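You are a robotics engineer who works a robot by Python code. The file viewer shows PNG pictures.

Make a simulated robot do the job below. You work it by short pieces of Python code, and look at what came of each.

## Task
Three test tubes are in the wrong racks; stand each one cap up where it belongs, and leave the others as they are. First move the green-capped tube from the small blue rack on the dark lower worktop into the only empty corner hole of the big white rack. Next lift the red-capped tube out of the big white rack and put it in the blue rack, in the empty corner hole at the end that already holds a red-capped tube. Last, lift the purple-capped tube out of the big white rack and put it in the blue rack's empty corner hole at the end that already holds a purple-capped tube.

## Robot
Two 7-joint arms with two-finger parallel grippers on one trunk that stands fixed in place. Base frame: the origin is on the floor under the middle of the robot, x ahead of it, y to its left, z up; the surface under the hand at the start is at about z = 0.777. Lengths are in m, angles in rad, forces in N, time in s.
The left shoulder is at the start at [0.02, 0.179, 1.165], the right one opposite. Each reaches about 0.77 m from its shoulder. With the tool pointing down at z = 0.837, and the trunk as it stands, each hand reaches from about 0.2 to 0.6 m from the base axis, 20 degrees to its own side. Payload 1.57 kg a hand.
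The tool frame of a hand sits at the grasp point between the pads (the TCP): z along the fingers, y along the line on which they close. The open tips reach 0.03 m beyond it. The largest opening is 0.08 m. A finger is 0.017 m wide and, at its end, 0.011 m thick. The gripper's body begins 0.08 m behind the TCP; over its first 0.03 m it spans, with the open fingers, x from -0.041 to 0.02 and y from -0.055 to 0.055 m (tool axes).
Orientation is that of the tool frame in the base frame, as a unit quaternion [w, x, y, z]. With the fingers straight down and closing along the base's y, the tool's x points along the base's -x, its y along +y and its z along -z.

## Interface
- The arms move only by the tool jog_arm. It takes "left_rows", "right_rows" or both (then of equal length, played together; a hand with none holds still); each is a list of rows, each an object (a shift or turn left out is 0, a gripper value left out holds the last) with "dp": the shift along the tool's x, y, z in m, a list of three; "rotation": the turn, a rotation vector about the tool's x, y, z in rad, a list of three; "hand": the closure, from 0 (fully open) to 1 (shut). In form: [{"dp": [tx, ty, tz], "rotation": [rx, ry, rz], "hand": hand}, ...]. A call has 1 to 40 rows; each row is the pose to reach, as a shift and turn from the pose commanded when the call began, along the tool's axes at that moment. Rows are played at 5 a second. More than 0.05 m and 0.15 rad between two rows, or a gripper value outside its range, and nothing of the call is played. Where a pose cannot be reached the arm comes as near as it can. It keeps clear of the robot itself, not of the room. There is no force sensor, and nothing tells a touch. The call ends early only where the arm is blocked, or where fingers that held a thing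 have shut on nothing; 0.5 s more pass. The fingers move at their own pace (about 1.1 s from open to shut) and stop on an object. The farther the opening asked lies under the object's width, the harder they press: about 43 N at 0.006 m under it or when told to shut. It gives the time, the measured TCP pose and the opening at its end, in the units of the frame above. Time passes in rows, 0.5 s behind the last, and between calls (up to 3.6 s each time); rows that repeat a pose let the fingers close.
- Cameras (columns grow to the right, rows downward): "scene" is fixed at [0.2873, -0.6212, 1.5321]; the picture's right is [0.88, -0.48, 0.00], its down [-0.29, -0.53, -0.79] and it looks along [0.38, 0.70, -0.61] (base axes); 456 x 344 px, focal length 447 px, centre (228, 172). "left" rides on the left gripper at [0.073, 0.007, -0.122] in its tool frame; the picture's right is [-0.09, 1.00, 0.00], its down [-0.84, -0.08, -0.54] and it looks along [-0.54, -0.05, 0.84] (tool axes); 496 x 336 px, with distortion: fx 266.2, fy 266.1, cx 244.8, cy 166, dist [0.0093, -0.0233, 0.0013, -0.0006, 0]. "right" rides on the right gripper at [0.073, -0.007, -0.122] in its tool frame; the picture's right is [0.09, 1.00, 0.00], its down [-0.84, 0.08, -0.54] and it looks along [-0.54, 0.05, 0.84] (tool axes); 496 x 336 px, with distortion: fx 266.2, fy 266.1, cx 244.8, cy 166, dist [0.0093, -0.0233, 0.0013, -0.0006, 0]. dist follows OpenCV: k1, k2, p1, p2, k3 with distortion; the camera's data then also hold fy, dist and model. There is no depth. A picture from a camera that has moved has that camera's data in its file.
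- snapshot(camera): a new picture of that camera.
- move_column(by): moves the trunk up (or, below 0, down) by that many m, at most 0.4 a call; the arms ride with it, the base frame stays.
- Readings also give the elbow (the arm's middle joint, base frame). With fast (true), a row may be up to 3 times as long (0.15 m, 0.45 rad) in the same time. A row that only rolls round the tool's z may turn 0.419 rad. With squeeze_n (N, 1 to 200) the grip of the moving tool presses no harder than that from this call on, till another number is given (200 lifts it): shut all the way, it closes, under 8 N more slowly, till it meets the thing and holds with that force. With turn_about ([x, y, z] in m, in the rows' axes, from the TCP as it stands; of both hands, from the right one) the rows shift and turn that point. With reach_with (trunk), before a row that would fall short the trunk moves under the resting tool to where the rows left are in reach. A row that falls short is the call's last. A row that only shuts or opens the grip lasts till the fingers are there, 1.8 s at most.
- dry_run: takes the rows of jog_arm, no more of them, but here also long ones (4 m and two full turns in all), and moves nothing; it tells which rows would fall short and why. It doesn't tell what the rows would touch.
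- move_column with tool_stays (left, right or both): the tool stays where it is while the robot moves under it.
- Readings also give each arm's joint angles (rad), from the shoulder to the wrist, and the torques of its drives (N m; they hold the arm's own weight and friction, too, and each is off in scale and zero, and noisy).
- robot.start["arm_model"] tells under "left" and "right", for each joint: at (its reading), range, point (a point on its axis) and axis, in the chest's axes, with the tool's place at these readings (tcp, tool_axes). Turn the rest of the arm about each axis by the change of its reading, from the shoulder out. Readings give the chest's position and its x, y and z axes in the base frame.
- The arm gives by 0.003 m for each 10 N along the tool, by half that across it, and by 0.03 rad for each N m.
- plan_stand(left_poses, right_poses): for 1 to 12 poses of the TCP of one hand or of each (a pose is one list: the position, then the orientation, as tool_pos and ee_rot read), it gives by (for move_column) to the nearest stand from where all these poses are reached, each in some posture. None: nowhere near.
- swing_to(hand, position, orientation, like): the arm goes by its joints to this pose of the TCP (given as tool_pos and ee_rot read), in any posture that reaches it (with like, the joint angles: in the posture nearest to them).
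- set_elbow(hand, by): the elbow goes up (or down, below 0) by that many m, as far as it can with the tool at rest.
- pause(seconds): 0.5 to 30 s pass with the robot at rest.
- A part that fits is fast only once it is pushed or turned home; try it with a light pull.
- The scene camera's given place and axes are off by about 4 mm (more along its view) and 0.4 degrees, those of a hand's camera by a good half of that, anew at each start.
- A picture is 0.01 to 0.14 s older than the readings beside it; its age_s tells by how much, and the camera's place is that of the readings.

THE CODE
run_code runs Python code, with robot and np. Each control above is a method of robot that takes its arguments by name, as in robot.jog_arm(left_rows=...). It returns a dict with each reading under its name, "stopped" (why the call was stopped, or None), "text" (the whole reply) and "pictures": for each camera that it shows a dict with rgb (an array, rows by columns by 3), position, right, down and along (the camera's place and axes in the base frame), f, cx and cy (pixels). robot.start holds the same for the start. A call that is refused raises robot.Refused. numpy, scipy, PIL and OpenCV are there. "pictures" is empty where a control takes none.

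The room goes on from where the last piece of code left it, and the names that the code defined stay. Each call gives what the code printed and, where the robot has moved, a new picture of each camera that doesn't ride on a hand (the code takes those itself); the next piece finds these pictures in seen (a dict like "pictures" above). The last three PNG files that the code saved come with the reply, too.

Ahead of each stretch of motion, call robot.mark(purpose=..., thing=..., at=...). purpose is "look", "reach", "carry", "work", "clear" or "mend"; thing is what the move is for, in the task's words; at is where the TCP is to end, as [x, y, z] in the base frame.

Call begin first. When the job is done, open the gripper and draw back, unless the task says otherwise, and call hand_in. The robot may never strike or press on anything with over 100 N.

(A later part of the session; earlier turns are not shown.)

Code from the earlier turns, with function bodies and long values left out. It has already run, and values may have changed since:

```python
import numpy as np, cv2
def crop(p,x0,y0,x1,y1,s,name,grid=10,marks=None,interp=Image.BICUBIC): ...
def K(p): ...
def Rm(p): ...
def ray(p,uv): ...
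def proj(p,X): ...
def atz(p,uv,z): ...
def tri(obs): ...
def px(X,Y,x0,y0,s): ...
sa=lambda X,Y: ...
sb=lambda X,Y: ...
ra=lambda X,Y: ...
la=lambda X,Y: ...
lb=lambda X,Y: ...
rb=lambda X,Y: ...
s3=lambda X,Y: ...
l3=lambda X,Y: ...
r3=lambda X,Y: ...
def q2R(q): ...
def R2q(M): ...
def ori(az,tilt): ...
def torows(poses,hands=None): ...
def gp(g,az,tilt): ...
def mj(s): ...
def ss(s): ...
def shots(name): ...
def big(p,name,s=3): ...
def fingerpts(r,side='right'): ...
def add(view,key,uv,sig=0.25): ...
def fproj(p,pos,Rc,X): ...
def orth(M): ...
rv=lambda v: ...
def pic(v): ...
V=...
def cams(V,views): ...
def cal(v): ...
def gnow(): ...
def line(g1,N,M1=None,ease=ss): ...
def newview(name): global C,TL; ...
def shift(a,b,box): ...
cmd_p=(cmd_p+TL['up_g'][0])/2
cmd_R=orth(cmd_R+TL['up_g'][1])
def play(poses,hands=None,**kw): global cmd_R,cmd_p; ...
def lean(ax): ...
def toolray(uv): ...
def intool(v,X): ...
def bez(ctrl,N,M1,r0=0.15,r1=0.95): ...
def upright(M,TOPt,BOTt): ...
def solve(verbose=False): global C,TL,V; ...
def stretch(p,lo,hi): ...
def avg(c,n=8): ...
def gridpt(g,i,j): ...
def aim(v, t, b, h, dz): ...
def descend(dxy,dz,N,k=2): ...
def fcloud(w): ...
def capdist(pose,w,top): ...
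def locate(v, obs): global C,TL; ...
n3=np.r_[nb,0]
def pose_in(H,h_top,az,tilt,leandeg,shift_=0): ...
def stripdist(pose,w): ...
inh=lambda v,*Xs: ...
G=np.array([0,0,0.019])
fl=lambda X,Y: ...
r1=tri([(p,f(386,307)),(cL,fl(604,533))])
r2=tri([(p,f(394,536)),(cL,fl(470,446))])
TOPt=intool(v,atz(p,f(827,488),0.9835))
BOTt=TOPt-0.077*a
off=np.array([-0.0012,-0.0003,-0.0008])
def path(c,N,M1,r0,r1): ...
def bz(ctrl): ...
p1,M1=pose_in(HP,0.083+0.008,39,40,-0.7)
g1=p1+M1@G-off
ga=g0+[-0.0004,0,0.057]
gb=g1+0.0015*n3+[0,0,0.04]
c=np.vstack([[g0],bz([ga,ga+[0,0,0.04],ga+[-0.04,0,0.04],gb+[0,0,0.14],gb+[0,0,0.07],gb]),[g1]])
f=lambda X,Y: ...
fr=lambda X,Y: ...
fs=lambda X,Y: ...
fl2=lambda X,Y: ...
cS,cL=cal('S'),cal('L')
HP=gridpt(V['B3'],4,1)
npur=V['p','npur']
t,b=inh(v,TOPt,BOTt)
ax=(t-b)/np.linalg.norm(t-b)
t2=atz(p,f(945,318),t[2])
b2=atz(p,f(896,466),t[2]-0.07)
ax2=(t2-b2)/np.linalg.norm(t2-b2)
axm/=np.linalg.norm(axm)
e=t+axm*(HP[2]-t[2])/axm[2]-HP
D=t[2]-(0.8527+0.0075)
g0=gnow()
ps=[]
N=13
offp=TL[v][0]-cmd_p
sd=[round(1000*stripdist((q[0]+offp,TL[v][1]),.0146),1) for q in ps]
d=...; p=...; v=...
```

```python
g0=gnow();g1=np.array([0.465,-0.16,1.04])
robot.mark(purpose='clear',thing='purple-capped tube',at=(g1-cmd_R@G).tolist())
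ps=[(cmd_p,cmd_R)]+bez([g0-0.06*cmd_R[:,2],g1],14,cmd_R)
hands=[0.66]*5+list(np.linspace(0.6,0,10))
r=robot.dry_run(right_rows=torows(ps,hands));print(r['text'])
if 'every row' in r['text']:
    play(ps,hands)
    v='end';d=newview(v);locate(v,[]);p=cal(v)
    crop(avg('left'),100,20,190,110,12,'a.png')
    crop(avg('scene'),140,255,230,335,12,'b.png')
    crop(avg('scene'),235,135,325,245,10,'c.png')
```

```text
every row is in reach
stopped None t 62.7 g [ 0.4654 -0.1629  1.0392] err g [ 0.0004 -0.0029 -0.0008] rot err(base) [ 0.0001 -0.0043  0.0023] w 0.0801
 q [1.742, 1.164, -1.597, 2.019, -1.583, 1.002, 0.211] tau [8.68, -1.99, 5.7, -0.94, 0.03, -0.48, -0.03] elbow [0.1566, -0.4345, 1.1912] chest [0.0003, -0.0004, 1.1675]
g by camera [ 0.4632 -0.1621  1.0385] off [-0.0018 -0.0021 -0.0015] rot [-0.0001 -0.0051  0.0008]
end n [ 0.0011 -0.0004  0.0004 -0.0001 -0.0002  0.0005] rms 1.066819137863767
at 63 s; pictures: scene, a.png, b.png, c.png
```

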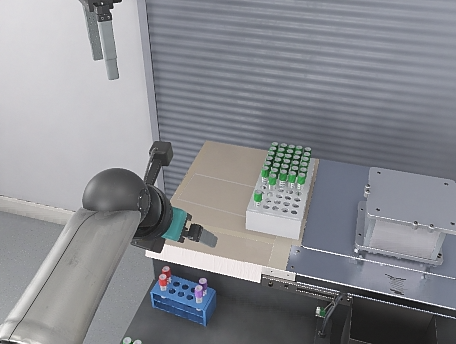

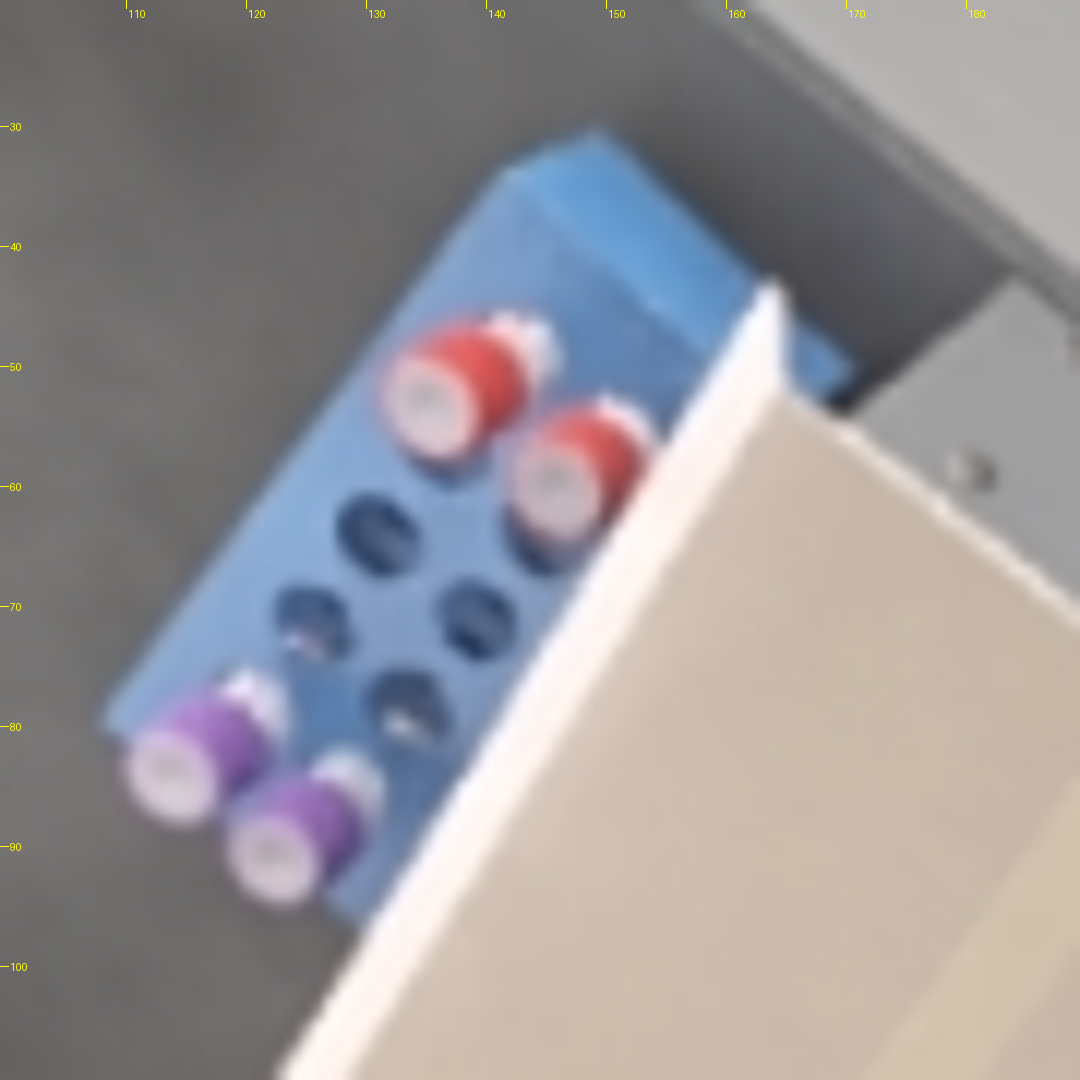

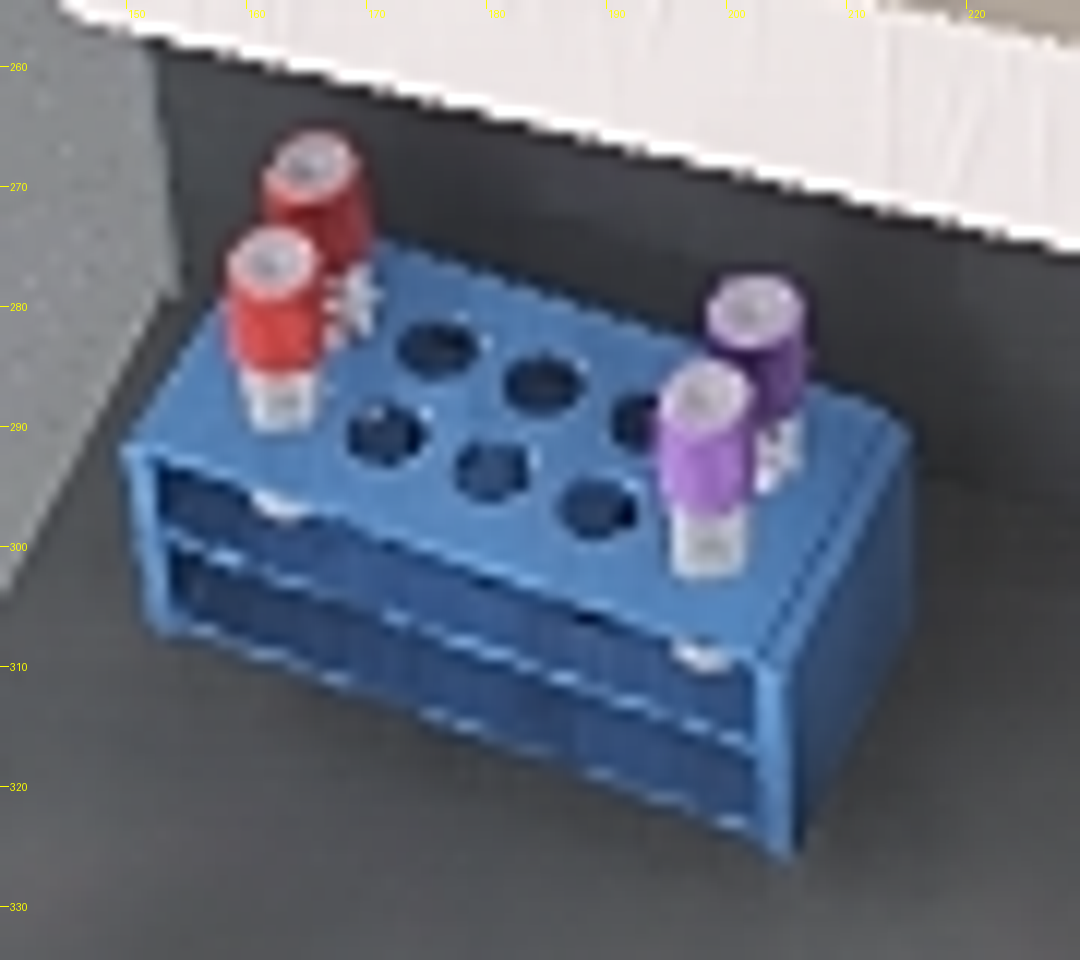

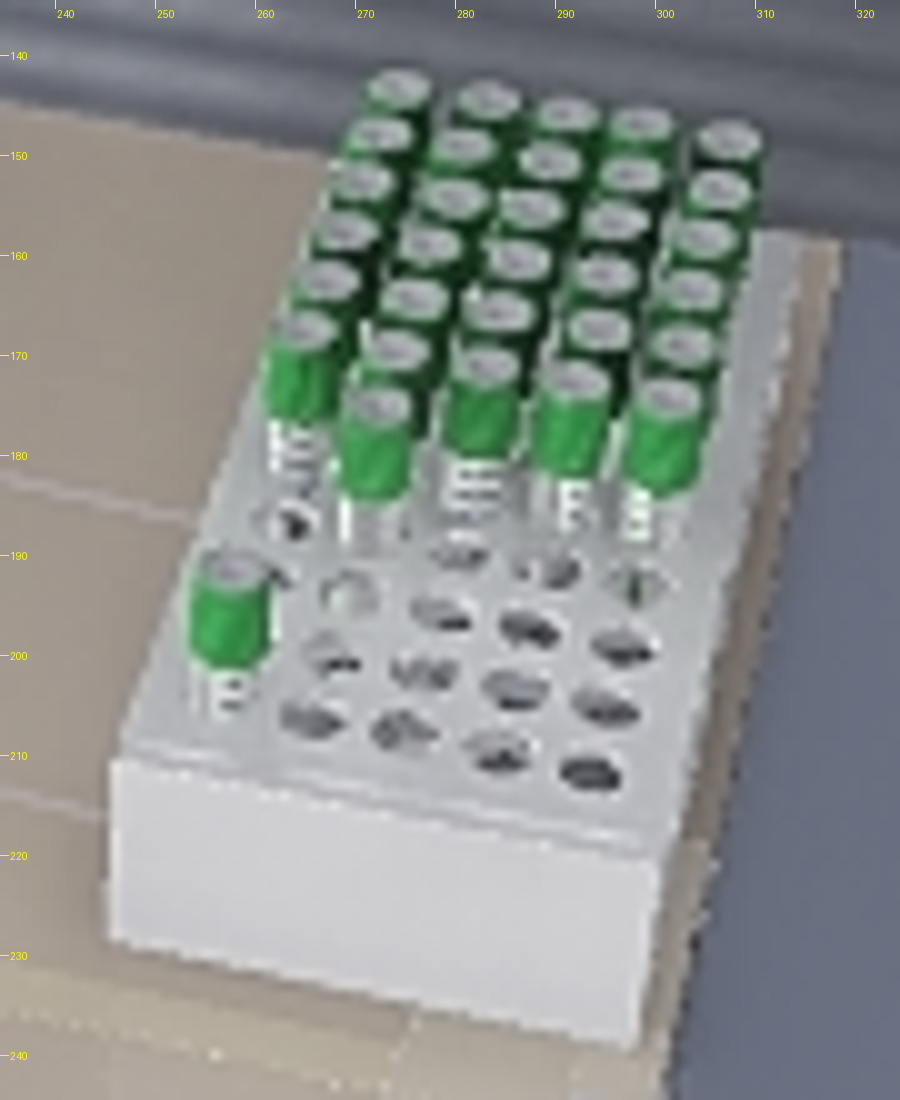

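```python
fs=lambda X,Y:px(X,Y,140,255,12)
for n,(u,w) in {'red new':((317,161),(556,488)),'red old':((274,259),(433,406)),'purple new':((756,308),(275,857)),'purple old':((706,395),(171,777))}.items(): print(n,tri([(cS,fs(*u)),(cL,la(*w)[1])]))
print('green',tri([(cS,sb(232,570)[1]),(cal('rel_g'),px(567,641,170,50,7))]),'others',V['p','w_g(1,3)'][2])
big(d['left'],'a.png',2);big(d['right'],'b.png',2)
```

```text
red new (array([ 0.4606, -0.0634,  0.8536]), [array([-0.2,  0.1]), array([0. , 0.2])])
red old (array([ 0.4474, -0.0782,  0.8529]), [array([ 0., -0.]), array([-0., -0.])])
purple new (array([ 0.5103, -0.1237,  0.8528]), [array([-0.1,  0.1]), array([0. , 0.1])])
purple old (array([ 0.4962, -0.1353,  0.8531]), [array([ 0., -0.]), array([-0., -0.])])
green (array([ 0.6539, -0.0793,  0.9823]), [array([-0.1,  0. ]), array([ 0.2, -0.3])]) others 0.9835821496032685
at 63 s; pictures: a.png, b.png
```

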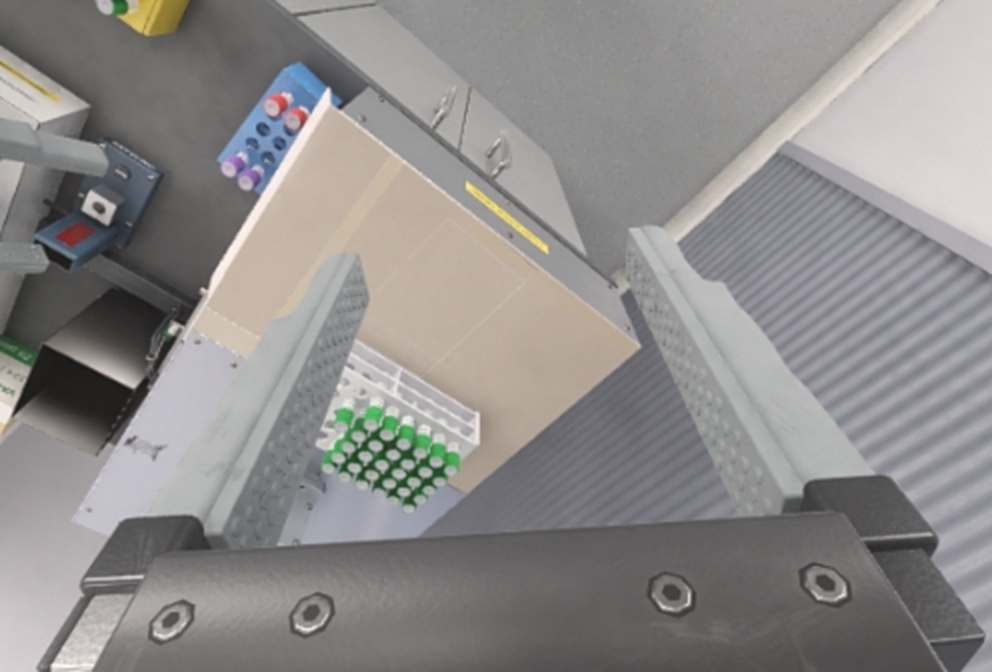

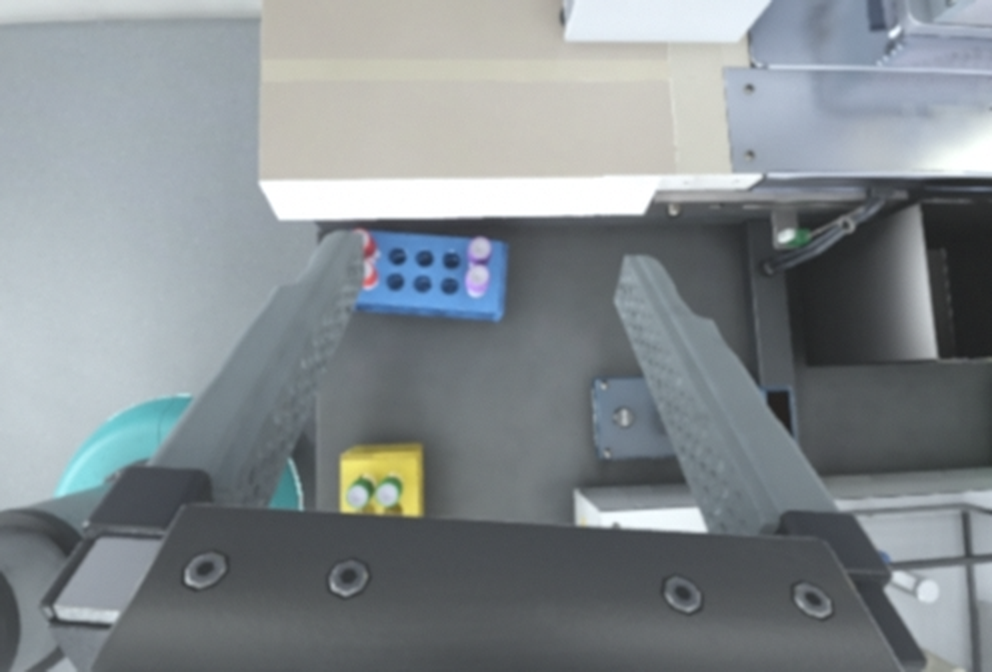

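Request:
hand_in()

```text
Handed in.
```

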